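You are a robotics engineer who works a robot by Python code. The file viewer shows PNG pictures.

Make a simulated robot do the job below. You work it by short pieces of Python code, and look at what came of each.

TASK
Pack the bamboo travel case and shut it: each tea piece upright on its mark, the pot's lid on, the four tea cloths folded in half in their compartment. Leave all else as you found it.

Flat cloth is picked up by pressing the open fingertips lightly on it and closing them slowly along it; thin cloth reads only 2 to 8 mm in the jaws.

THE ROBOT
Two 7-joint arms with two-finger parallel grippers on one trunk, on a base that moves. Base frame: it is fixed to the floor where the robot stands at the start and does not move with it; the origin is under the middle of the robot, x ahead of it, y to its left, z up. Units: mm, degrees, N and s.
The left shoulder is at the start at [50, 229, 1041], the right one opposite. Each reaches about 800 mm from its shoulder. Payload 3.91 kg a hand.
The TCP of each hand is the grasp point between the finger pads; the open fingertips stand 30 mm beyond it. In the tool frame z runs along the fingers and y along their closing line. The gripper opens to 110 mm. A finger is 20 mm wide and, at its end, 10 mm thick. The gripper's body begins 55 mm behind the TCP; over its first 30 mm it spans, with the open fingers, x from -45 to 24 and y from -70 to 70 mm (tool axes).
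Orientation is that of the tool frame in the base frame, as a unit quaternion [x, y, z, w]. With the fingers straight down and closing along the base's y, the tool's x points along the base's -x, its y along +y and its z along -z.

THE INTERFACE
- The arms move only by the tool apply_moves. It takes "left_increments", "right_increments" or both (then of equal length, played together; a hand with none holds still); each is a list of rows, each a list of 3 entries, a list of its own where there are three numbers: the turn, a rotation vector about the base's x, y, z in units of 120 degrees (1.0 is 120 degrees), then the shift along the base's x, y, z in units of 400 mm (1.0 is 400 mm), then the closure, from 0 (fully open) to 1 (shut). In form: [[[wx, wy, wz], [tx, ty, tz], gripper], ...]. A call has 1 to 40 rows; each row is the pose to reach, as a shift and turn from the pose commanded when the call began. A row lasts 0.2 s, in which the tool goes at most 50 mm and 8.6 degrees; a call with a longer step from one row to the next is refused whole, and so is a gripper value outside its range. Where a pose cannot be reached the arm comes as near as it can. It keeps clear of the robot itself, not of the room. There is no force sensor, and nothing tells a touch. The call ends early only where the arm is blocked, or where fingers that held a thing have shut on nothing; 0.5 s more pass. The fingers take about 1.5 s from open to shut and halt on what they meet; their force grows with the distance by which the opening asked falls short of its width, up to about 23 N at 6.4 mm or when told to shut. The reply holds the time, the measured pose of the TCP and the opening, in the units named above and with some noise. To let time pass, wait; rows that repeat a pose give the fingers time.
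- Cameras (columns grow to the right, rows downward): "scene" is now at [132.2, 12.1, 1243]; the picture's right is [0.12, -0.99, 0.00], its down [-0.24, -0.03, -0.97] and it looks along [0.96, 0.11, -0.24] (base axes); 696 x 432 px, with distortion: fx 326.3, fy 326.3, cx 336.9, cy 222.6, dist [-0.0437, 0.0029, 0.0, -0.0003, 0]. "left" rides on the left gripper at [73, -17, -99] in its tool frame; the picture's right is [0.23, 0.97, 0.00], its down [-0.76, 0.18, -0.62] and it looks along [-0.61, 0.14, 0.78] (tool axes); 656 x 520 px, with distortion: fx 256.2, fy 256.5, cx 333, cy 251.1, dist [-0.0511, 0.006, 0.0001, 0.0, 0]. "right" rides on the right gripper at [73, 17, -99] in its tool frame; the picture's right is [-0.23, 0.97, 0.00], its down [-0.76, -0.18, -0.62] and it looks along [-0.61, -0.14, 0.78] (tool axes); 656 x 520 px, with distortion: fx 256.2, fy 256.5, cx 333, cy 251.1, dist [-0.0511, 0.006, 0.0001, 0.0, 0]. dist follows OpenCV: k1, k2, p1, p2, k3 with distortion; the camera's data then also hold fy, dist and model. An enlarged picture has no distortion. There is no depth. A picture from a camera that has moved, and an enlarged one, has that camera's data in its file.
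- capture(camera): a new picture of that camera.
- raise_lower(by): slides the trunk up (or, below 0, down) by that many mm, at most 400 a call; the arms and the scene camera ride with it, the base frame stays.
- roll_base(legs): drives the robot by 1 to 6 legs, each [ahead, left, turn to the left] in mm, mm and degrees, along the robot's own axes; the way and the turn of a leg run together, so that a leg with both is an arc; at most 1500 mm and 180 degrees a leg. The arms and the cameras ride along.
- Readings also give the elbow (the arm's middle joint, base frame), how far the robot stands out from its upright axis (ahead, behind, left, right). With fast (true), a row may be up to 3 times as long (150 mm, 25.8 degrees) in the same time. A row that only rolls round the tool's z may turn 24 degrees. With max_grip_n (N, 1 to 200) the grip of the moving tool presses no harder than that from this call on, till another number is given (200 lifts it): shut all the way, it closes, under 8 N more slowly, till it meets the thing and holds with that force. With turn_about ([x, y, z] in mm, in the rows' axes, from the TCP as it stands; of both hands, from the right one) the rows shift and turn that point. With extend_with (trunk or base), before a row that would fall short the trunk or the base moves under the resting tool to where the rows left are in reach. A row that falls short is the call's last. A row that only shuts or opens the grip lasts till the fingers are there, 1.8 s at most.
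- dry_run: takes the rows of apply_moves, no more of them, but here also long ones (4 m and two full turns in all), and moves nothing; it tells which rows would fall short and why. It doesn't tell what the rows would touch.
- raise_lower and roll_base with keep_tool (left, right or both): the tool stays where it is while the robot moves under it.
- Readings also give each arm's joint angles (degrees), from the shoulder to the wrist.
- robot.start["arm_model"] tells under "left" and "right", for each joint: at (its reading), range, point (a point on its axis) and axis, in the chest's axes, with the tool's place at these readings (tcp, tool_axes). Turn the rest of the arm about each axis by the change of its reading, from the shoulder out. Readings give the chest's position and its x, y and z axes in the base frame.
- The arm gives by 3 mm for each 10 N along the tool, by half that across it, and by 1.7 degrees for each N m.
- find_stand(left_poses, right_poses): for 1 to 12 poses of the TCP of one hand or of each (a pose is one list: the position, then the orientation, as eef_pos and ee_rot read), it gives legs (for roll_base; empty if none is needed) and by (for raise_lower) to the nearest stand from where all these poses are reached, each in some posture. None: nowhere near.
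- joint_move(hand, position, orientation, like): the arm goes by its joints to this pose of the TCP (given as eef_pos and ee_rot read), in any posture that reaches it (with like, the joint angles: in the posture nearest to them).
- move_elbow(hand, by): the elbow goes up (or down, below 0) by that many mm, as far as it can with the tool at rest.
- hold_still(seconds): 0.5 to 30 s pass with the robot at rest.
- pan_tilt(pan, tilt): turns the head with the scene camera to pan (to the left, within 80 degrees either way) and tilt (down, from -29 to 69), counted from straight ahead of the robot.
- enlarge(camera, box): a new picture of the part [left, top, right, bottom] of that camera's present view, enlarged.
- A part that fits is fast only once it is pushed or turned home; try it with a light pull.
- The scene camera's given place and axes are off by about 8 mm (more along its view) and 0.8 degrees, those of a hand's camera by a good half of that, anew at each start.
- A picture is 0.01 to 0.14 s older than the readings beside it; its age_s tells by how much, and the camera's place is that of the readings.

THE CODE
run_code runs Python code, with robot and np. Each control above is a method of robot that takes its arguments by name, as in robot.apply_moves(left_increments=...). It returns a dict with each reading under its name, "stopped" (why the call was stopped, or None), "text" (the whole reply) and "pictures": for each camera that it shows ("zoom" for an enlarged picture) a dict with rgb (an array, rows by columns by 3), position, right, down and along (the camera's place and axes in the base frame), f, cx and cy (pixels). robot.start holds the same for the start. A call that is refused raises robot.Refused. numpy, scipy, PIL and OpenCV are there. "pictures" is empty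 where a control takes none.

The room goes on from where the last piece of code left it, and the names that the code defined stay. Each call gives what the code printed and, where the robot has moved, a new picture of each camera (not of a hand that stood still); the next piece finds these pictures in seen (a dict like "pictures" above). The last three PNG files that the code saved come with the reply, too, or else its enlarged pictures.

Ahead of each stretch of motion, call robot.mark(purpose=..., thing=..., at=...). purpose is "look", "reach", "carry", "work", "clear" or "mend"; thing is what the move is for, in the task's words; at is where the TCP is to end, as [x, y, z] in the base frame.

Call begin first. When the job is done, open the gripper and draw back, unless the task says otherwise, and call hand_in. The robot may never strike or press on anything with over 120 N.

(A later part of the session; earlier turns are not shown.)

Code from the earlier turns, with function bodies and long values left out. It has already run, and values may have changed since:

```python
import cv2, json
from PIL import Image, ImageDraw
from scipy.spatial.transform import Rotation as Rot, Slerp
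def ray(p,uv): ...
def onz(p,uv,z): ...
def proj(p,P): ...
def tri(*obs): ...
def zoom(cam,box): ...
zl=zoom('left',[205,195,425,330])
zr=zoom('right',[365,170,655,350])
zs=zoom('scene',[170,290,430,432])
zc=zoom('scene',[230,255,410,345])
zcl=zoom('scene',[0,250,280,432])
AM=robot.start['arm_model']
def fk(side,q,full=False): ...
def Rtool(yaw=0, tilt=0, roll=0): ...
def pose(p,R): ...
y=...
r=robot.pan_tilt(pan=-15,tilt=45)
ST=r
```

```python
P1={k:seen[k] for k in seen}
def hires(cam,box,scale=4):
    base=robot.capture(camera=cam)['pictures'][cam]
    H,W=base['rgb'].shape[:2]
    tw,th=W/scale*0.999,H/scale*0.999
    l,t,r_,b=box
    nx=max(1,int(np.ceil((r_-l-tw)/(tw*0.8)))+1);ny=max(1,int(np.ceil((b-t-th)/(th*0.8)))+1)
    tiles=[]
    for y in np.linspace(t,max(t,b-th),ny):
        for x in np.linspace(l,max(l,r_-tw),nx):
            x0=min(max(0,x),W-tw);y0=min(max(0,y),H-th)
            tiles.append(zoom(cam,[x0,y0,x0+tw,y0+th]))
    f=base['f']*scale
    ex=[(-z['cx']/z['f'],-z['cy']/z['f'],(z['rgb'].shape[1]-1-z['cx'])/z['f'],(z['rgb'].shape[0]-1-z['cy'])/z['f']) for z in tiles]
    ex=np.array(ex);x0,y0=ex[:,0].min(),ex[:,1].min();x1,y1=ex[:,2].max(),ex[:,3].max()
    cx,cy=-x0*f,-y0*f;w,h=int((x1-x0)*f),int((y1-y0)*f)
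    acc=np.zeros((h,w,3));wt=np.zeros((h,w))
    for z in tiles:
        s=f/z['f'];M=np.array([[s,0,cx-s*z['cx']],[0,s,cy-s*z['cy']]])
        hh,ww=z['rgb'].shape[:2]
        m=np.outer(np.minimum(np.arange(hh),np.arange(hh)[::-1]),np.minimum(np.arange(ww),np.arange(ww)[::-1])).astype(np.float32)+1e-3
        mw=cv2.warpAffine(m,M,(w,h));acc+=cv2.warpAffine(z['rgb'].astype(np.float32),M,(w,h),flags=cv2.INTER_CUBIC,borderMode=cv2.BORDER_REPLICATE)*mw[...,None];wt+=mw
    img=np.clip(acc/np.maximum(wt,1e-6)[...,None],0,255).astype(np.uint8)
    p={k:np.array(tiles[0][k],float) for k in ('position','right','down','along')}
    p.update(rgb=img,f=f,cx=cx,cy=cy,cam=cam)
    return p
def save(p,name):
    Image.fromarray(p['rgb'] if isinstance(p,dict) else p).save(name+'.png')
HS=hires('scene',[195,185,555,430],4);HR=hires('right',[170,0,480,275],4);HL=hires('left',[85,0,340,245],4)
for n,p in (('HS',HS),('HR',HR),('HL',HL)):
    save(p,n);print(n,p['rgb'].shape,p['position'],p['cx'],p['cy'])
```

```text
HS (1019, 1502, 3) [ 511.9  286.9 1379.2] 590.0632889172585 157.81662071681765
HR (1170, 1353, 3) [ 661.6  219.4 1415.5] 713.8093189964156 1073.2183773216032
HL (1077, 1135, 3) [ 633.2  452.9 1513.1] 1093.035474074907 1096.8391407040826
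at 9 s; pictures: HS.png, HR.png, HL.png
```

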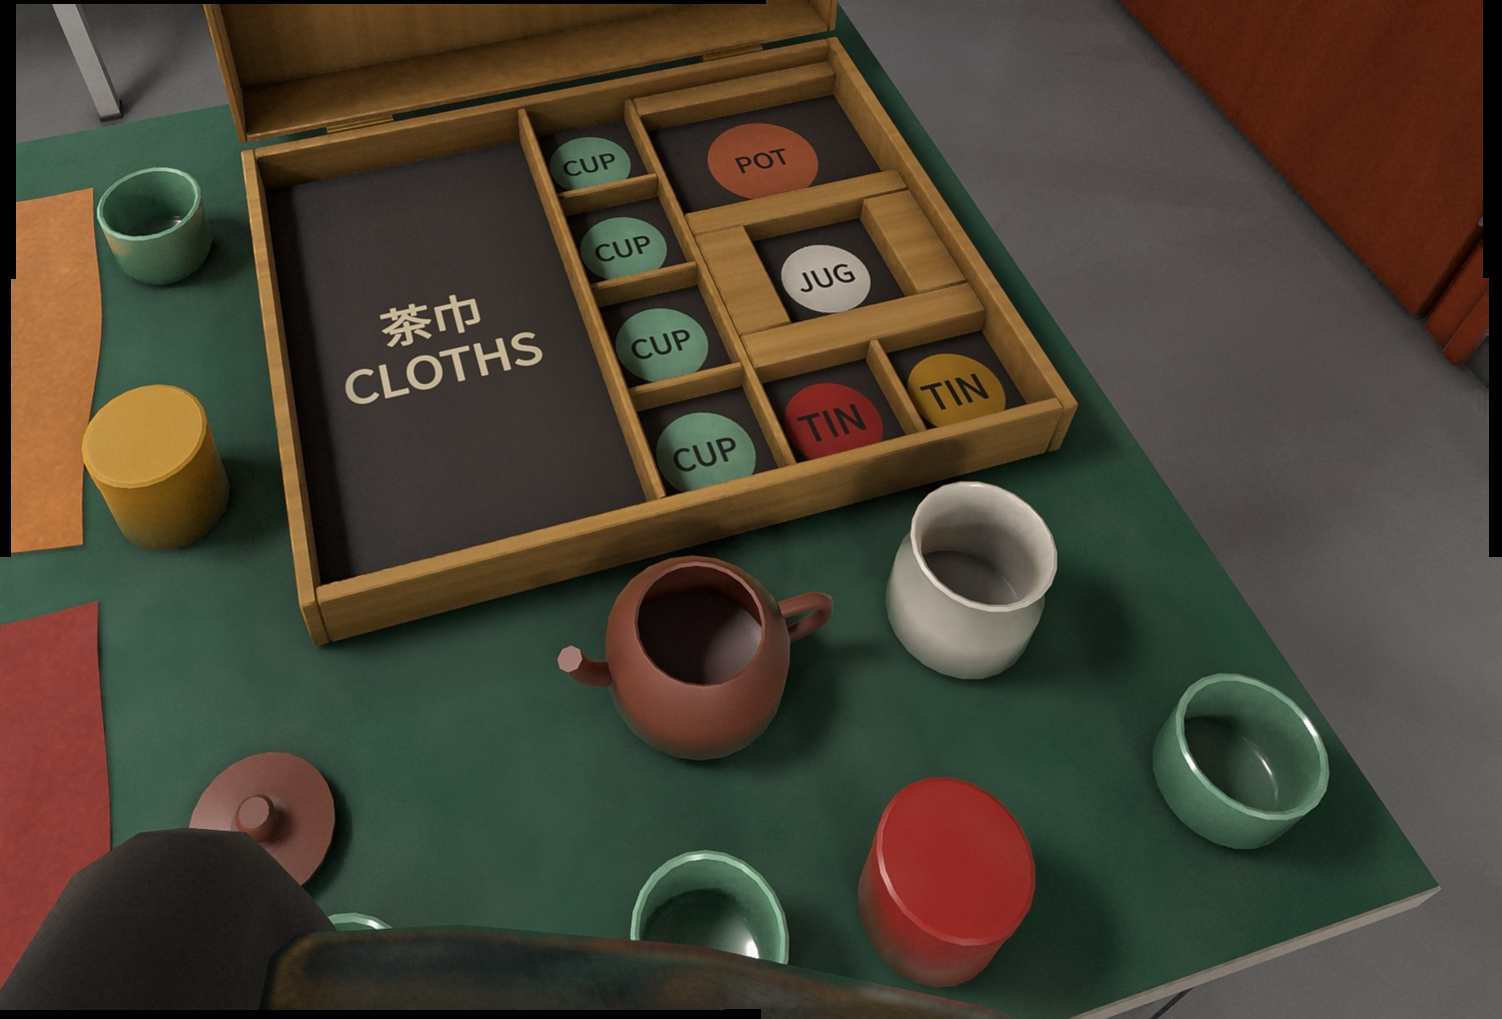

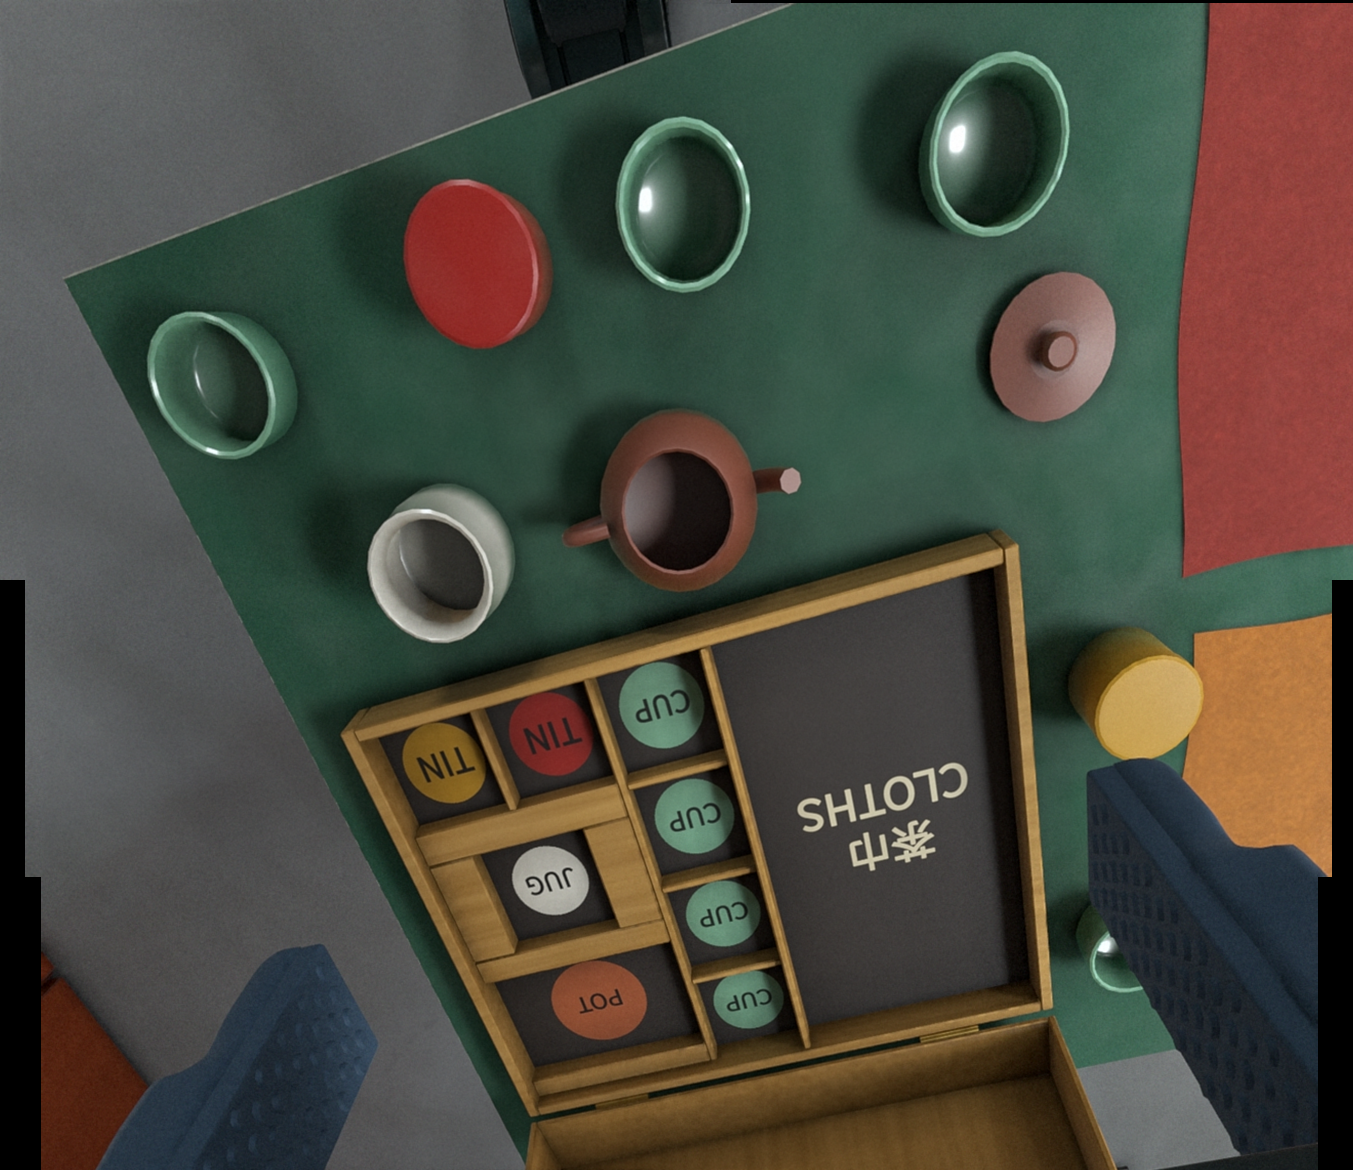

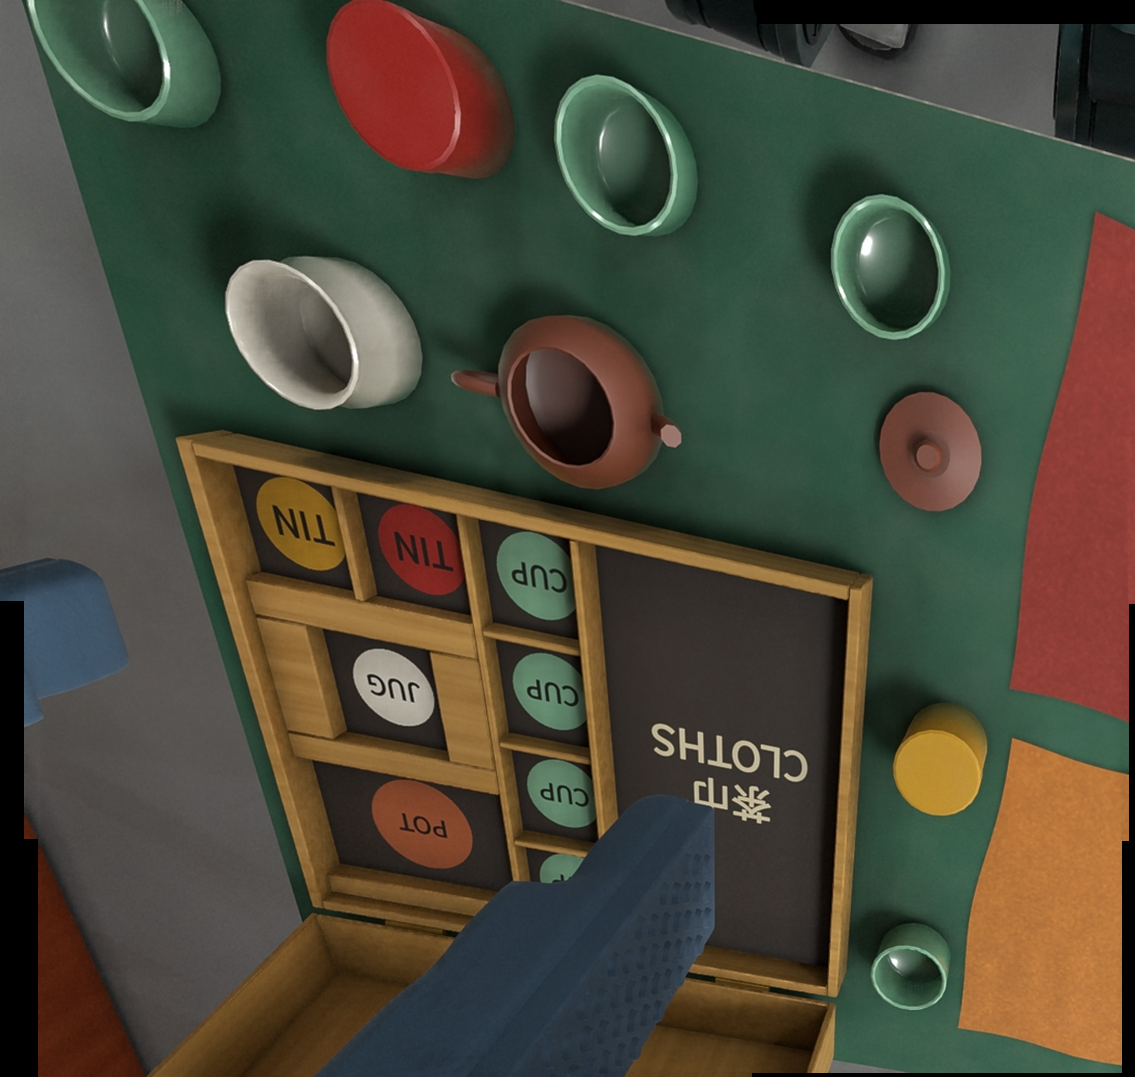

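```python
from scipy.optimize import least_squares
for p,c,s in ((zs,'scene',0),(zc,'scene',0),(zcl,'scene',0),(zl,'left',0),(zr,'right',0),(HS,'scene',1),(HR,'right',1),(HL,'left',1)):
    p['cam']=c;p['stand']=s
VIEWS=dict(zs=zs,zc=zc,zl=zl,zr=zr,HS=HS,HR=HR,HL=HL)
VGROUP=dict(zs='s0',zc='s0',zl='l0',zr='r0',HS='s1',HR='r1',HL='l1')
OBS={
'cFL':dict(HS=(300,593),HR=(1018,545),HL=(873,577),zc=(27,283)),
'cFR':dict(HS=(1077,405),HR=(341,734),HL=(176,438),zc=(641,317)),
'cBL':dict(HS=(242,152),HR=(1053,1008),HL=(840,996),zc=(167,110)),
'cBR':dict(HS=(836,37),HR=(529,1116),HL=(314,907),zc=(616,125)),
'cFLb':dict(HS=(314,645),zc=(31,341)),
'cFRb':dict(HS=(1059,449),zc=(638,376)),
'tFR':dict(HS=(1440,887),HR=(64,279),zs=(691,375),zr=(16,220)),
'redFR':dict(HS=(98,601),HR=(1182,577),HL=(1009,689),zs=(114,103),zr=(501,312)),
'orNR':dict(HS=(83,544),HR=(1194,633),HL=(1012,738),zr=(494,331),zs=(124,86)),
'orFR':dict(HS=(93,187),HL=(958,1028)),
'redNR':dict(HL=(1096,212),zl=(622,233),zr=(619,117)),
'spout':dict(HS=(570,659),HR=(790,481),HL=(671,436),zs=(277,131)),
'knob':dict(HS=(254,811),HR=(1060,351),HL=(928,457),zs=(115,157),zl=(504,331),zr=(491,255)),
'jugm':dict(HS=(826,279),HR=(551,880),HL=(393,687)),
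'potm':dict(HS=(763,161),HR=(599,1000),HL=(422,824)),
'divF':dict(HS=(657,498),HR=(705,649),HL=(590,544)),
'divB':dict(HS=(522,110),HR=(807,1047)),
'ytop':dict(HS=(146,436),HR=(1149,707),HL=(937,772),zs=(165,32)),
}
CAL={c:np.zeros(6) for c in ('scene','left','right')}
def corr(p,m=None,extra=None):
    m=CAL[p['cam']] if m is None else m
    R=np.stack([p['right'],p['down'],p['along']],1).astype(float)
    U,_,Vt=np.linalg.svd(R);R=U@Vt
    pos=np.array(p['position'],float)+R@m[:3];R=R@Rot.from_rotvec(np.radians(m[3:])).as_matrix()
    if extra is not None:
        pos=pos+extra[:3];R=Rot.from_rotvec(np.radians(extra[3:])).as_matrix()@R
    q=dict(p);q.update(position=pos,right=R[:,0],down=R[:,1],along=R[:,2]);return q
def BA(extra_res=None,verbose=True):
    global CAL,PTS,VX
    names=list(OBS);groups=sorted(set(VGROUP.values()));cams=['scene','left','right']
    X0=np.array([tri(*[(VIEWS[v],uv) for v,uv in OBS[n].items()])[0] for n in names])
    def unpack(x):
        return {c:x[6*i:6*i+6] for i,c in enumerate(cams)},{g:x[18+6*i:24+6*i] for i,g in enumerate(groups)},x[18+6*len(groups):].reshape(-1,3)
    def res(x,det=False):
        C,G,X=unpack(x);out=[];d={}
        for v,p in VIEWS.items():
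            idx=[i for i,n in enumerate(names) if v in OBS[n]]
            if not idx: continue
            e=proj(corr(p,C[p['cam']],G[VGROUP[v]]),X[idx])-np.array([OBS[names[i]][v] for i in idx])
            d[v]={names[i]:tuple(np.round(ee,1)) for i,ee in zip(idx,e) if np.abs(ee).max()>2.5};out.append(e.ravel()/1.2)
        if det: return d
        for c in cams: out+= [C[c][:3]/(5 if c=='scene' else 3),C[c][3:]/(0.6 if c=='scene' else 0.35)]
        for g in groups:
            s=2.0 if g.endswith('0') and len(g)==2 else 1.0
            out+=[G[g][:3]/(np.array([s,s,1])*(1.0 if g[0]=='s' else 2.0)),G[g][3:]/(0.15 if g[0]=='s' else 0.25)]
        Pn=dict(zip(names,X))
        for grp in LEVEL:
            z=np.array([Pn[n][2] for n in grp if n in Pn]);out.append((z-z.mean())/0.7)
        if extra_res: out.append(extra_res(C,Pn))
        return np.concatenate(out)
    sol=least_squares(res,np.concatenate([np.zeros(18+6*len(groups)),X0.ravel()]),loss='soft_l1',f_scale=2)
    CAL,VX,X=unpack(sol.x);PTS=dict(zip(names,X))
    if verbose:
        for c in cams: print(c,np.round(CAL[c],2).tolist())
        for g in groups: print(g,np.round(VX[g],2).tolist())
        for n in names: print(n,PTS[n])
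        print(res(sol.x,True))
LEVEL=[['cFL','cFR','cBL','cBR'],['cFLb','cFRb','tFR','redFR','orNR','orFR','redNR'],['jugm','potm'],['divF','divB']]
BA()
def V(v): return corr(VIEWS[v],None,VX[VGROUP[v]])
```

```text
scene [1.46, 4.17, 0.85, 0.65, -0.66, 0.05]
left [-1.04, 1.2, -0.4, -0.15, -0.11, -0.2]
right [1.96, 0.38, -1.37, 0.11, -0.39, -0.09]
l0 [0.35, -0.1, 0.51, -0.03, -0.17, 0.1]
l1 [0.31, -0.36, -0.04, -0.05, 0.06, -0.06]
r0 [1.97, 0.7, 0.04, -0.04, -0.02, 0.02]
r1 [-0.52, 0.69, 0.54, -0.11, 0.11, -0.09]
s0 [-0.87, 0.17, -0.13, -0.0, 0.01, 0.03]
s1 [0.12, -0.16, -0.13, 0.0, -0.04, -0.0]
cFL [807.  345.5 838. ]
cFR [813.8 -35.7 837.8]
cBL [1103.7  351.9  837. ]
cBR [1111.5  -30.   837.7]
cFLb [806.8 345.4 797.7]
cFRb [814.1 -36.  798.1]
tFR [590.7 -82.  797.1]
redFR [854.7 442.2 797.8]
orNR [887.5 449.5 797.7]
orFR [1139.4  448.1  797.8]
redNR [604.3 444.  798.3]
spout [749.3 237.4 845.3]
knob [731.1 373.7 820.5]
jugm [942.2  41.8 810.9]
potm [1040.6   43.6  810.9]
divF [821. 178. 829.]
divB [1104.1  181.1  829.3]
ytop [900.2 405.9 855.2]
{'zs': {}, 'zc': {}, 'zl': {}, 'zr': {}, 'HS': {'cFL': (np.float64(-0.4), np.float64(9.6))}, 'HR': {}, 'HL': {'cFL': (np.float64(-10.5), np.float64(14.5)), 'divF': (np.float64(-8.2), np.float64(0.6))}}
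at 9 s; pictures: none, as the robot has not moved
```

```python
def ortho(p,z,xr,yr,s=3,grid=20):
    xs=np.arange(xr[1],xr[0],-1/s);ys=np.arange(yr[1],yr[0],-1/s)
    Xg,Yg=np.meshgrid(xs,ys,indexing='ij')
    uv=proj(p,np.stack([Xg.ravel(),Yg.ravel(),np.full(Xg.size,z)],1)).reshape(len(xs),len(ys),2).astype(np.float32)
    img=cv2.remap(p['rgb'],uv[...,0],uv[...,1],cv2.INTER_CUBIC)
    if grid:
        ov=img.copy()
        for x in np.arange(np.ceil(xr[0]/grid)*grid,xr[1],grid):
            v=int(round((xr[1]-x)*s));cv2.line(ov,(0,v),(img.shape[1],v),(255,255,255),1)
        for y in np.arange(np.ceil(yr[0]/grid)*grid,yr[1],grid):
            u=int(round((yr[1]-y)*s));cv2.line(ov,(u,0),(u,img.shape[0]),(255,255,255),1)
        img=cv2.addWeighted(ov,0.25,img,0.75,0)
        for x in np.arange(np.ceil(xr[0]/grid)*grid,xr[1],grid):
            cv2.putText(img,str(int(x)),(2,int((xr[1]-x)*s)+4),0,0.4,(255,255,0),1)
        for y in np.arange(np.ceil(yr[0]/grid)*grid,yr[1],grid):
            cv2.putText(img,str(int(y)),(int((yr[1]-y)*s)-12,12),0,0.4,(255,255,0),1)
    return img
def fitcircle(obs,z0,fixz=False):
    rays=[ray(p,uv) for p,uvs in obs for uv in uvs]
    O=np.array([r[0] for r in rays]);Dd=np.array([r[1] for r in rays])
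    def hit(z): return (O+Dd*((z-O[:,2])/Dd[:,2])[:,None])[:,:2]
    c=hit(z0).mean(0)
    s=least_squares(lambda x:np.linalg.norm(hit(z0 if fixz else x[2])-x[:2],axis=1)-x[3],[c[0],c[1],z0,25])
    return np.round(s.x,1),round(float(np.abs(s.fun).max()),1)
del OBS['cFL']['HL'];del OBS['cFL']['HS'];del OBS['divF']['HL'];BA(verbose=False)
S,R_,L_=V('HS'),V('HR'),V('HL');Z=V('zs')
print('cupR',fitcircle([(S,[(1228,674),(1328,765),(1270,818),(1174,722)]),(R_,[(188,312),(148,365),(228,458),(276,405)]),(Z,[(547,241),(630,241),(588,217),(588,266)])],840))
print('cupM',fitcircle([(S,[(705,851),(632,920),(788,935)]),(R_,[(683,117),(617,200),(684,292),(750,205)]),(L_,[(598,75),(555,135),(636,235),(679,180)]),(Z,[(219,229),(300,220),(262,201),(257,250)])],840))
print('cupL',fitcircle([(R_,[(1015,52),(930,165),(985,236),(1069,125)]),(L_,[(885,195),(832,260),(897,339),(949,275)]),(Z,[(52,209),(135,193),(105,179),(85,223)])],840))
print('cupF',fitcircle([(S,[(160,168),(98,212),(142,239),(202,195)]),(L_,[(872,972),(948,978),(912,1009),(910,941)])],840))
print('red',fitcircle([(S,[(940,778),(877,845),(972,945),(1035,875)]),(R_,[(460,180),(404,252),(483,348),(538,275)]),(L_,[(328,52),(425,172),(461,118)]),(Z,[(346,221),(429,220),(388,195),(387,247)])],860))
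print('yel',fitcircle([(S,[(158,385),(83,448),(135,487),(209,425)]),(R_,[(1095,712),(1203,695),(1158,654)]),(L_,[(893,768),(982,778),(938,815),(937,729)])],860))
print('jug',fitcircle([(S,[(968,482),(911,528),(1000,611),(1056,560)]),(R_,[(415,509),(368,562),(443,642),(492,585)]),(L_,[(260,260),(226,302),(325,409),(358,366)]),(Z,[(455,128),(532,131),(494,111),(493,149)])],860))
print('pot',fitcircle([(S,[(697,562),(636,620),(703,686),(765,628)]),(R_,[(675,449),(621,510),(678,572),(733,510)]),(L_,[(548,347),(508,390),(573,466),(614,422)]),(Z,[(308,135),(376,130),(343,115),(341,151)])],850))
print('lid',fitcircle([(S,[(275,752),(335,808),(200,800),(315,870)]),(R_,[(1068,272),(990,365),(1040,421),(1115,335)]),(L_,[(927,392),(879,447),(935,511),(981,457)])],805))
save(ortho(R_,829,(790,1130),(-60,370)),'o1');save(ortho(S,829,(790,1130),(-60,370)),'o2');save(ortho(R_,825,(590,820),(-60,430)),'o3')
```

```text
cupR (array([648.1, -17.9, 842.6,  28. ]), 3.1)
cupM (array([638.3, 212.9, 841. ,  28.3]), 1.8)
cupL (array([651.3, 346.5, 839.6,  28.5]), 2.4)
cupF (array([1068.9,  404.5,  842.7,   29. ]), 1.9)
red (array([636.1, 119.3, 855.1,  28.4]), 1.1)
yel (array([901.4, 405.8, 854.7,  28.8]), 0.6)
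jug (array([745.6,  54.8, 863.2,  30.2]), 2.7)
pot (array([749.1, 180.5, 848.9,  27.3]), 0.9)
lid (array([730.7, 373.3, 806.4,  29.8]), 0.5)
at 9 s; pictures: o1.png, o2.png, o3.png
```

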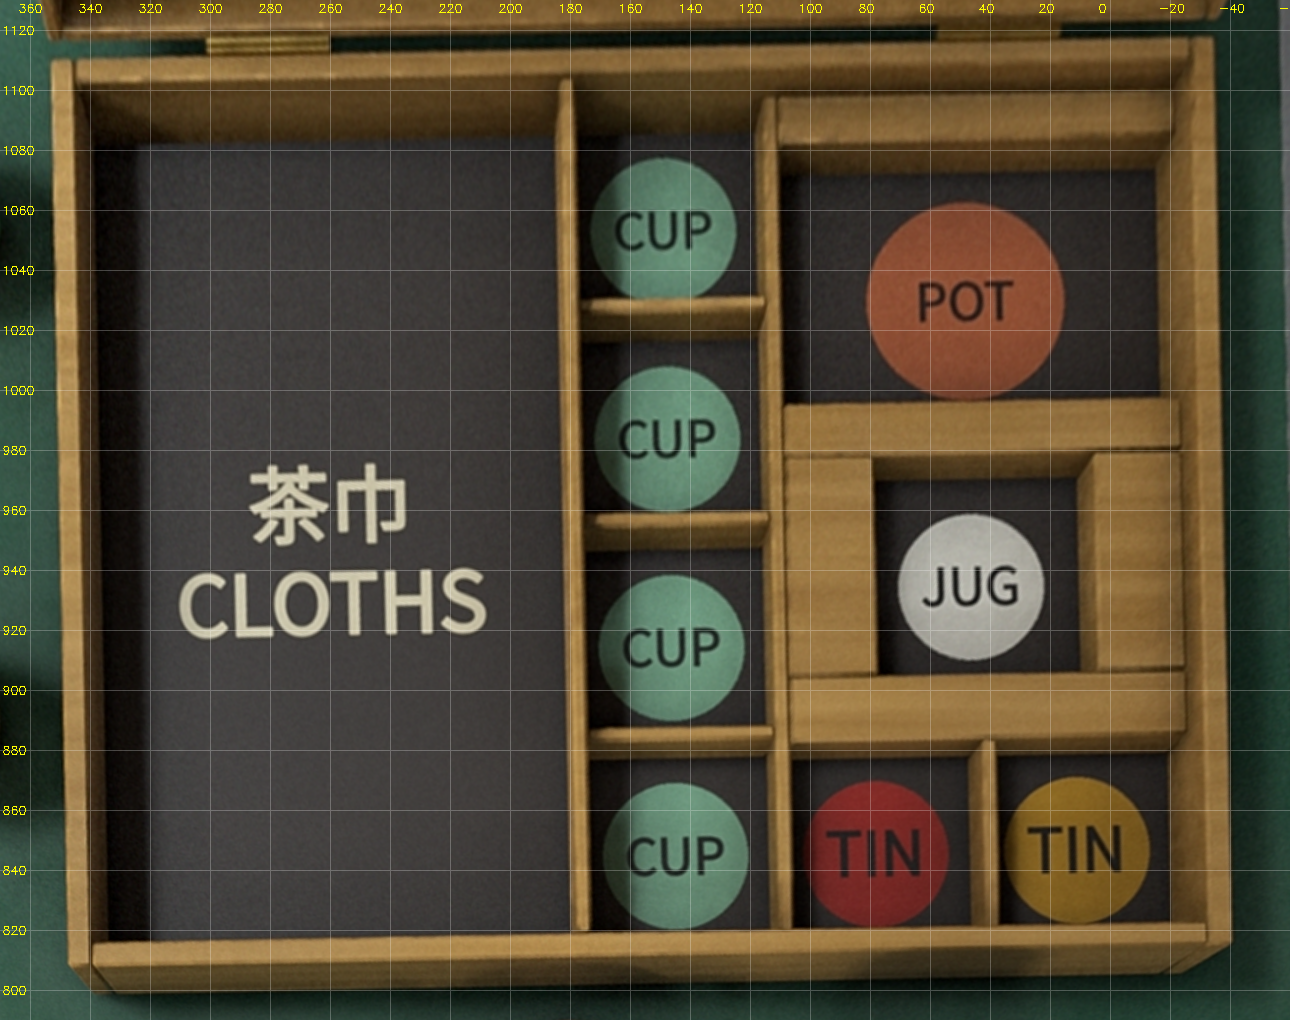

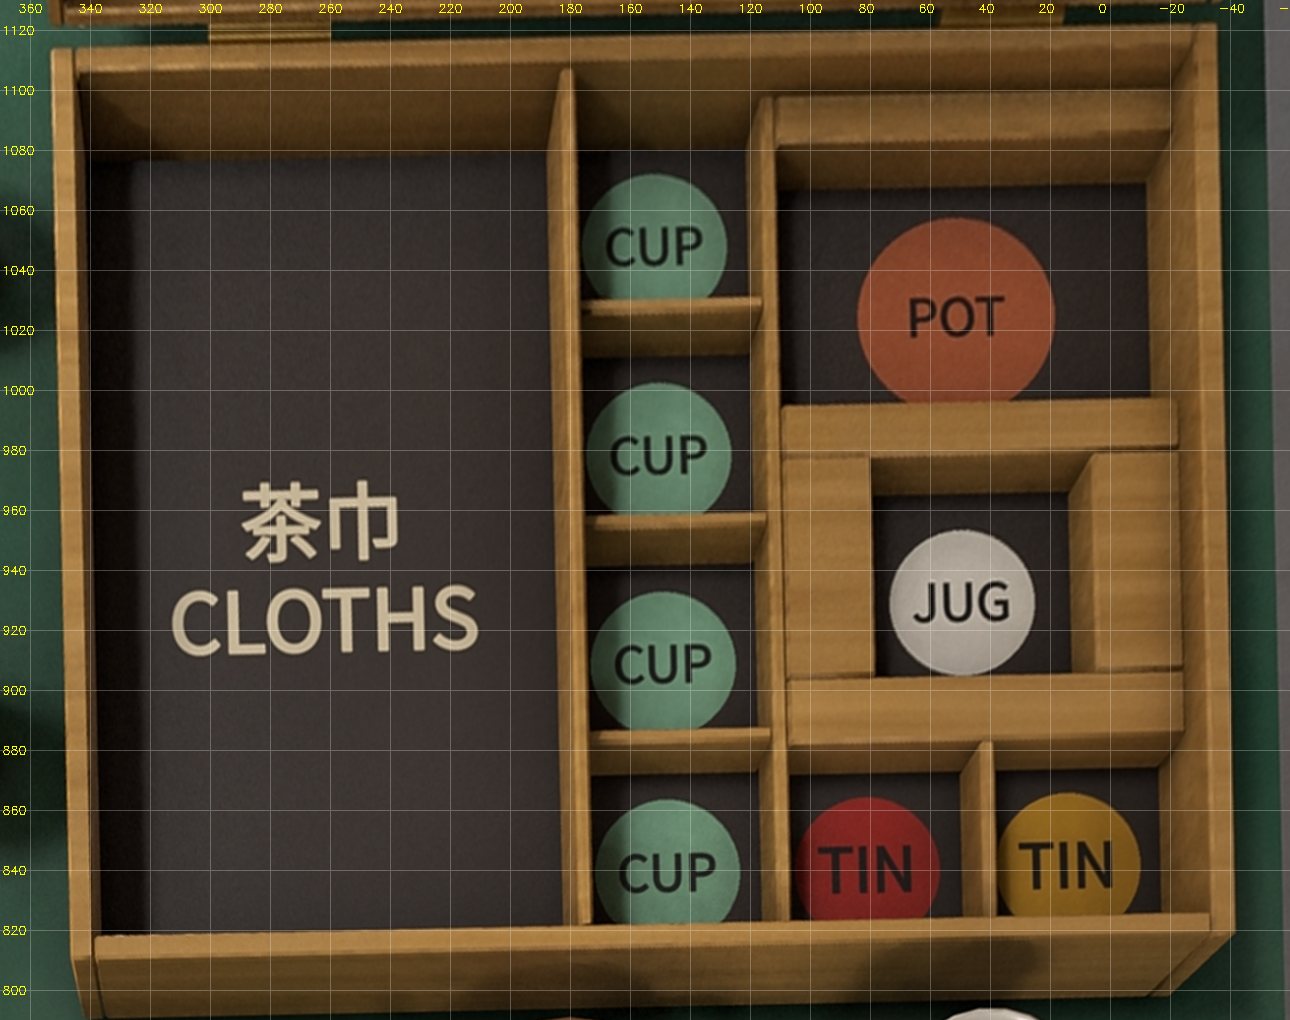

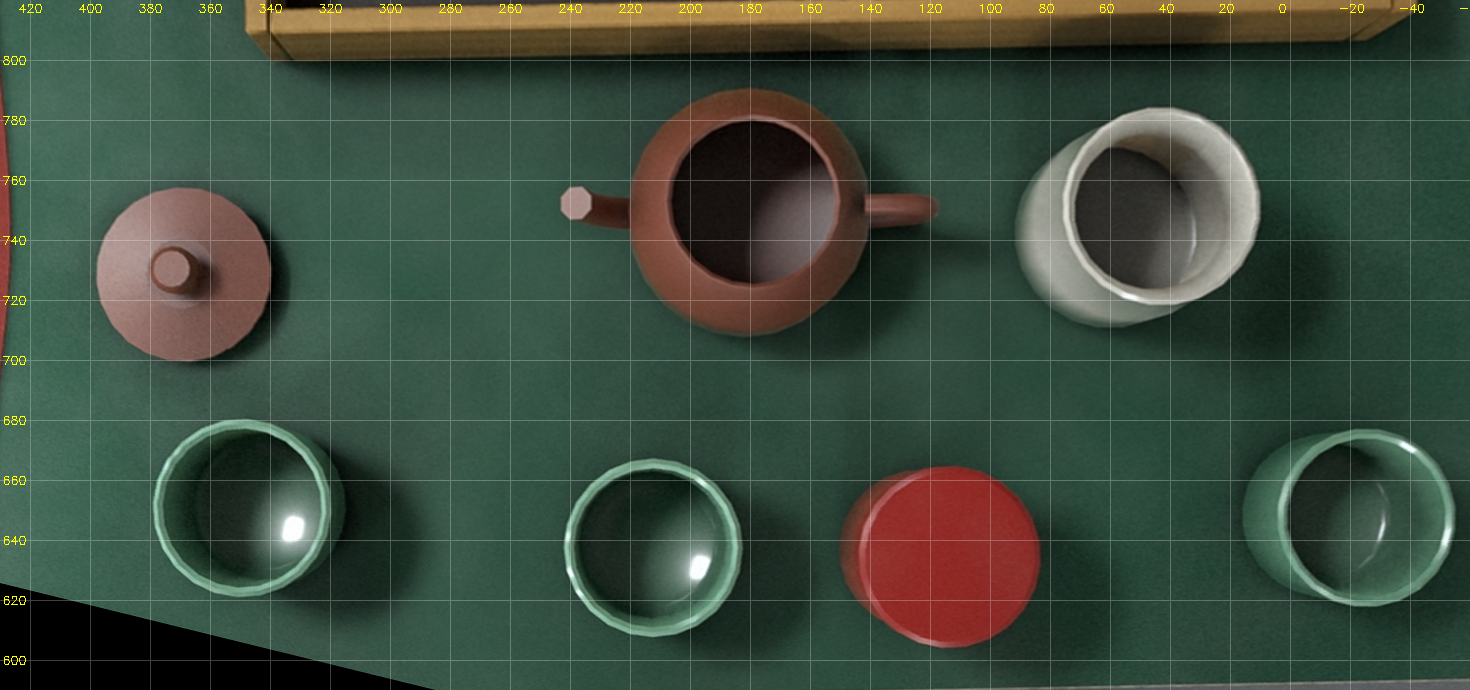

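```python
ZT=797.7;ZF=810.5
CMD={};GR={'left':0.,'right':0.}
def sync(r,sides=('left','right')):
    global ST;ST=r
    for s in sides: CMD[s]=(np.array(r[s+'_eef_pos'],float),Rot.from_quat(r[s+'_ee_rot']))
sync(ST)
def clo(w): return float(np.clip(1-w/110,0,1))
def plan(side,wps,v=42,w=7.5,ease=True,blend=0,n=None):
    # wps: list of (pos,Rot or None,closure or None); polyline with rounded corners, eased
    P=[CMD[side][0]];R=[CMD[side][1]];G=[GR[side]]
    for wp in wps:
        P.append(np.array(wp[0],float));R.append(wp[1] if len(wp)>1 and wp[1] is not None else R[-1]);G.append(wp[2] if len(wp)>2 and wp[2] is not None else G[-1])
    P=np.array(P)
    c=[max(np.linalg.norm(P[i+1]-P[i])/v,np.degrees((R[i+1]*R[i].inv()).magnitude())/w,1e-3) for i in range(len(P)-1)]
    T=np.concatenate([[0],np.cumsum(c)]);tot=T[-1]
    if n is None: n=max(1,int(np.ceil(tot+(1.6 if ease else 0))))
    if ease:
        vel=np.ones(n);vel[0]=0.5
        if n>2: vel[-1]=0.3;vel[-2]=0.65
        ts=np.cumsum(vel)/vel.sum()*tot
    else: ts=np.arange(1,n+1)/n*tot
    sl=Slerp(T,Rot.concatenate(R));out=[]
    for t in ts:
        t=min(t,tot);h=min(blend,t,tot-t);tt=np.linspace(t-h,t+h,9)
        p=np.array([np.interp(tt,T,P[:,k]).mean() for k in range(3)])
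        out.append((p,sl(t),float(np.interp(t,T,G))))
    return out
def torows(side,seq):
    p0,R0=CMD[side]
    return [[[float(a) for a in np.degrees((R*R0.inv()).as_rotvec())/120],[float(a) for a in (p-p0)/400],float(g)] for p,R,g in seq]
def pad(L,R):
    if L and R:
        n=max(len(L),len(R));L=L+[L[-1]]*(n-len(L));R=R+[R[-1]]*(n-len(R))
    return L,R
def dry(L=None,R=None):
    L,R=pad(L,R);kw={}
    if L: kw['left_increments']=torows('left',L)
    if R: kw['right_increments']=torows('right',R)
    r=robot.dry_run(**kw);print(r['text']);return r
def show(r):
    for s in ('left','right'):
        p=np.array(r[s+'_eef_pos']);e=np.degrees((Rot.from_quat(r[s+'_ee_rot'])*CMD[s][1].inv()).as_rotvec())
        print(s,p,'err',p-CMD[s][0],e,'w',r[s+'_gripper_width'],'q',r[s+'_joint angles'],'el',r[s+'_elbow'])
    print('t',r['clock'],'chest',r['chest position'],'stopped',r['stopped'])
def go(L=None,R=None,quiet=False,**kw):
    global ST
    L,R=pad(L,R)
    if L: kw['left_increments']=torows('left',L)
    if R: kw['right_increments']=torows('right',R)
    r=robot.apply_moves(**kw);ST=r
    for s,q in (('left',L),('right',R)):
        if q: CMD[s]=(q[-1][0],q[-1][1]);GR[s]=q[-1][2]
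    if not quiet: show(r)
    if r['stopped']:
        print(r['text']);sync(r,[s for s,q in (('left',L),('right',R)) if q]);raise RuntimeError('stopped')
    return r
def hold(side,g,n=1): return [(CMD[side][0],CMD[side][1],g)]*n
def iks(side,P,R,chest,head=0,n=60,seed=0):
    rng=np.random.default_rng(seed);Rc=Rot.from_euler('z',head,degrees=True)
    Pl=Rc.inv().apply(np.array(P,float)-chest);Rl=(Rc.inv()*R).as_matrix();lim=np.array(AM[side]['range']);out=[]
    for k in range(n):
        q=rng.uniform(lim[:,0],lim[:,1])
        for it in range(60):
            p,Rt,pts,axs=fk(side,q,True)
            e=np.concatenate([(Pl-p)/300,Rot.from_matrix(Rl@Rt.T).as_rotvec()])
            if np.linalg.norm(e)<1e-3: break
            J=np.concatenate([np.cross(axs,p-pts).T/300,axs.T])
            dq=J.T@np.linalg.solve(J@J.T+1e-3*np.eye(6),e);dq*=min(1,0.5/np.abs(dq).max())
            q=np.clip(q+np.degrees(dq),lim[:,0],lim[:,1])
        if np.linalg.norm(e)<1e-3: out.append((np.min(np.minimum(q-lim[:,0],lim[:,1]-q)),q,Rc.apply(pts[3])+chest))
    out.sort(key=lambda a:-a[0]);return out
ch=np.array(ST['chest position'])
for s,P,R in [('right',[648,-18,852],Rtool(0,25)),('right',[1064,147,865],Rtool(0,25)),('right',[638,213,852],Rtool(30,15)),('right',[636,119,860],Rtool(0,0)),('left',[651,346,852],Rtool(-45,15)),('left',[850,143,868],Rtool(-35,15)),('left',[1069,404,852],Rtool(-10,25))]:
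    o=iks(s,P,R,ch,n=30);print(s,P,len(o))
    for m,q,el in o[:4]: print('   ',round(m),q,el)
```

```text
right [648, -18, 852] 11
    7 [-36.4   4.9  22.3 137.3  22.2 -79.1 -11.4] [278.7  46.8 972.2]
    7 [-33.2  -2.3  25.7 137.3  20.6 -82.  -19. ] [291.9  84.6 962. ]
    7 [-27.1 -13.4  32.  137.3  17.3 -86.3 -31.4] [323.4 142.4 952.9]
    6 [ -44.7   29.8   13.3  137.3 -155.6   68.2 -165.6] [ 272.9  -77.6 1028.2]
right [1064, 147, 865] 9
    33 [  72.7   16.5  -96.5   47.4 -112.1   50.3 -138.7] [ 735.3   11.5 1139.2]
    29 [  80.9   14.  -118.1   47.4   85.3  -42.    44.1] [ 746.5   22.5 1173.9]
    26 [  61.1   15.   -66.8   47.5 -134.1   60.1 -146.3] [ 716.9   18.4 1091. ]
    14 [ 46.7  -8.8   3.7  47.4 -10.2 -69.1   3.5] [ 683.6  126.8 1035.5]
right [638, 213, 852] 10
    9 [  53.4   40.3 -106.3  135.5 -152.7   80.1 -106.3] [ 643.1 -105.4 1078.5]
    9 [-26.7  -1.  -25.6 135.5  -9.8 -96.3 -11.2] [323.9  94.9 946.3]
    9 [ -3.5  29.2 -49.  135.5   9.5 -96.4  27.6] [442.8 -57.2 952.9]
    9 [  84.2   23.7 -137.3  135.5 -149.8   64.6  -77.2] [ 733.2  -31.4 1187.5]
right [636, 119, 860] 7
    8 [  23.7   55.   -65.5  136.2 -137.4   91.2 -107.7] [ 531.7 -162.9 1058.2]
    8 [   7.4   48.3  -47.3  136.2 -142.8   99.3 -117.3] [ 488.2 -140.9 1017.5]
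    2 [ -21.3  -20.9    0.   136.2  -21.  -112.2  -16.1] [360.3 191.1 954.1]
    2 [  95.6   39.5 -145.2  136.2   50.3  -53.4  108.1] [ 693.7 -107.7 1239. ]
left [651, 346, 852] 10
    16 [  47.9   30.6  -96.7  128.1 -148.1   82.4 -125.1] [ 650.5  679.5 1043.8]
    16 [  84.1   15.1 -131.4  128.1 -141.2   60.   -92.8] [ 747.   605.1 1187.2]
    13 [  39.5   30.9  -88.7  128.1 -150.8   86.2 -131.5] [ 622.7  681.  1018.4]
    11 [  89.    10.6 -135.9  128.1 -141.5   55.7  -86.5] [ 753.8  582.  1211.8]
left [850, 143, 868] 6
    11 [  62.5  -12.4  -88.4   60.7 -127.1   72.1 -138.6] [ 711.8  452.5 1094.1]
    11 [  62.   -12.5  -87.5   60.6 -127.9   72.5 -139. ] [ 710.6  452.3 1091.9]
    9 [  52.3  -14.1  -73.    60.6 -142.7   79.5 -146.2] [ 684.7  444.7 1055. ]
    2 [ 39.3 -20.6 -52.1  60.7  14.4 -85.8  20.6] [ 636.5  415.  1018.7]
left [1069, 404, 852] 9
    26 [  78.1    3.1 -121.    35.2   96.4  -39.6   29.1] [ 748.5  538.1 1157.2]
    20 [  70.4    5.5  -94.1   35.2 -108.8   47.9 -152.2] [ 738.8  548.7 1125.7]
    15 [  63.     4.5  -69.5   35.2 -129.7   54.5 -156.9] [ 726.7  544.3 1096.6]
    12 [  81.5    0.4 -135.1   35.2  -68.2   35.2 -152.7] [ 751.4  526.7 1171.7]
at 9 s; pictures: none, as the robot has not moved
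```

```python
def tcp(G,R,d=20): return np.array(G,float)-d*R.apply([0,0,1])
UP=np.array([0,0,1.])
OBJ=dict(cupR=[648.1,-17.9],cupM=[638.3,212.9],cupL=[651.3,346.5],cupF=[1068.9,404.5],red=[636.1,119.3],yel=[901.4,405.8],jug=[745.6,54.8],pot=[749.1,180.5],lid=[730.8,373.5])
CELL=dict(c1=[850,143.5],c2=[921.5,144.7],c3=[993,146],c4=[1064,147.2],red=[851,74],yel=[852,5.5],jug=[942,41.8],pot=[1040.5,43.6])
def G(o,h): return np.array(list(OBJ[o])+[ZT+h])
def C(c,h): return np.array(list(CELL[c])+[ZF+h])
Rr=Rtool(40,24);Rl=Rtool(-45,15)
pr=tcp(G('cupR',35),Rr);pl=tcp(G('cupL',35),Rl)
Rr2=Rtool(5,24);Rl2=Rtool(-35,15)
dry(L=plan('left',[(pl+70*UP,Rl,clo(80)),(pl,),(pl+80*UP,)]),R=plan('right',[(pr+70*UP,Rr,clo(80)),(pr,),(pr+80*UP,),(tcp(C('c4',35+50),Rr2),Rr2),(tcp(C('c4',35),Rr2),)]))
dry(L=plan('left',[(pl+70*UP,Rl,clo(80)),(pl,),(pl+80*UP,),(tcp(C('c1',35+50),Rl2),Rl2),(tcp(C('c1',35),Rl2),)]))
r=robot.find_stand(left_poses=[pose([1000,529,850],Rtool())],right_poses=[pose([1040,43,860],Rtool(-90))]);print(r['text'])
```

```text
right hand would fall short: row 7, 8, 9, 10, 11, 12, 13, 14, 15, 16, 17, 18 (row 7: joint 4 at its end (1 is at the shoulder); short by 42.0 mm and 4.0 degrees; another posture of the arm reaches the last pose; with extend_with the robot looks for a place from which the rows are in reach)
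every row is in reach
legs: [[1125.0, 0.0, 0.0]]
by: -100.0
at 9 s; pictures: scene
```

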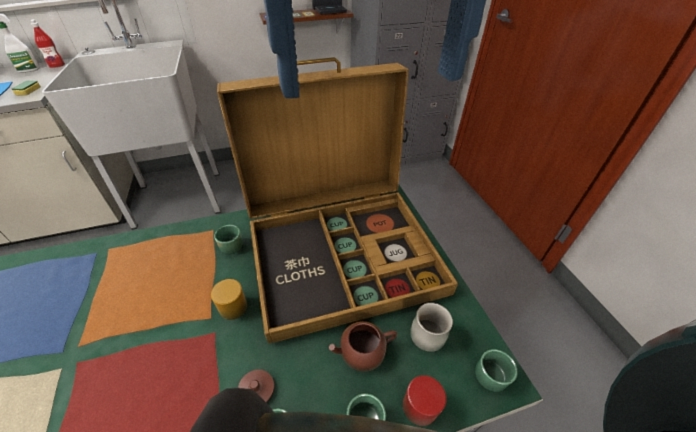

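```python
via=([760,60,1080],Rtool(15,8))
via2=([700,-30,960],Rtool(33,18))
dry(R=plan('right',[via,via2,(pr+60*UP,Rr,clo(80)),(pr,),(pr+80*UP+[20,0,0],),(tcp(C('c4',35+50),Rr2),Rr2),(tcp(C('c4',35),Rr2),)],blend=1))
print(pr,pl)
```

```text
every row is in reach
[641.9 -23.1 851. ] [647.6 350.2 852. ]
at 9 s; pictures: scene
```

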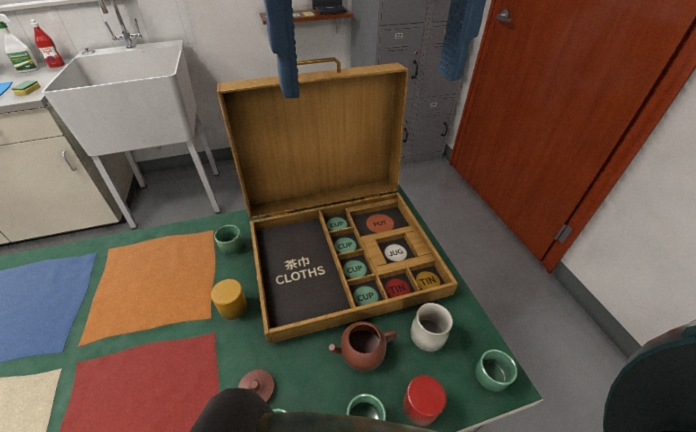

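```python
robot.mark(purpose='reach',thing='cups',at=[float(a) for a in pr])
r=go(L=plan('left',[(pl+60*UP,Rl,clo(80))]),R=plan('right',[via,via2,(pr+60*UP,Rr,clo(80))],blend=1))
def snap(cam,box,scale=3,name=None):
    p=hires(cam,box,scale);p['tcp']=(np.array(ST[cam+'_eef_pos']),Rot.from_quat(ST[cam+'_ee_rot'])) if cam!='scene' else None
    if name: save(p,name);VW[name]=p
    return p
VW={}
a=snap('right',[130,0,560,330],3,'r2');b=snap('left',[100,0,530,330],3,'l2')
```

```text
left [647.4 350.3 911.8] err [-0.2  0.1 -0.2] [-0.1 -0.  -0.1] w 79.2 q [102.2, 9.5, -134.0, 136.5, 46.7, -53.2, 96.8] el [750.9, 575.9, 1283.0]
right [641.8 -23.2 910.9] err [-0.1 -0.1 -0.1] [ 0.1 -0.  -0.3] w 79.6 q [42.4, 105.0, -89.7, 138.9, -125.4, 28.4, -171.5] el [406.9, -224.0, 1276.2]
t 13.4 chest [396.9, 309.7, 1230.9] stopped None
at 13 s; pictures: scene, right, left, r2.png, l2.png
```

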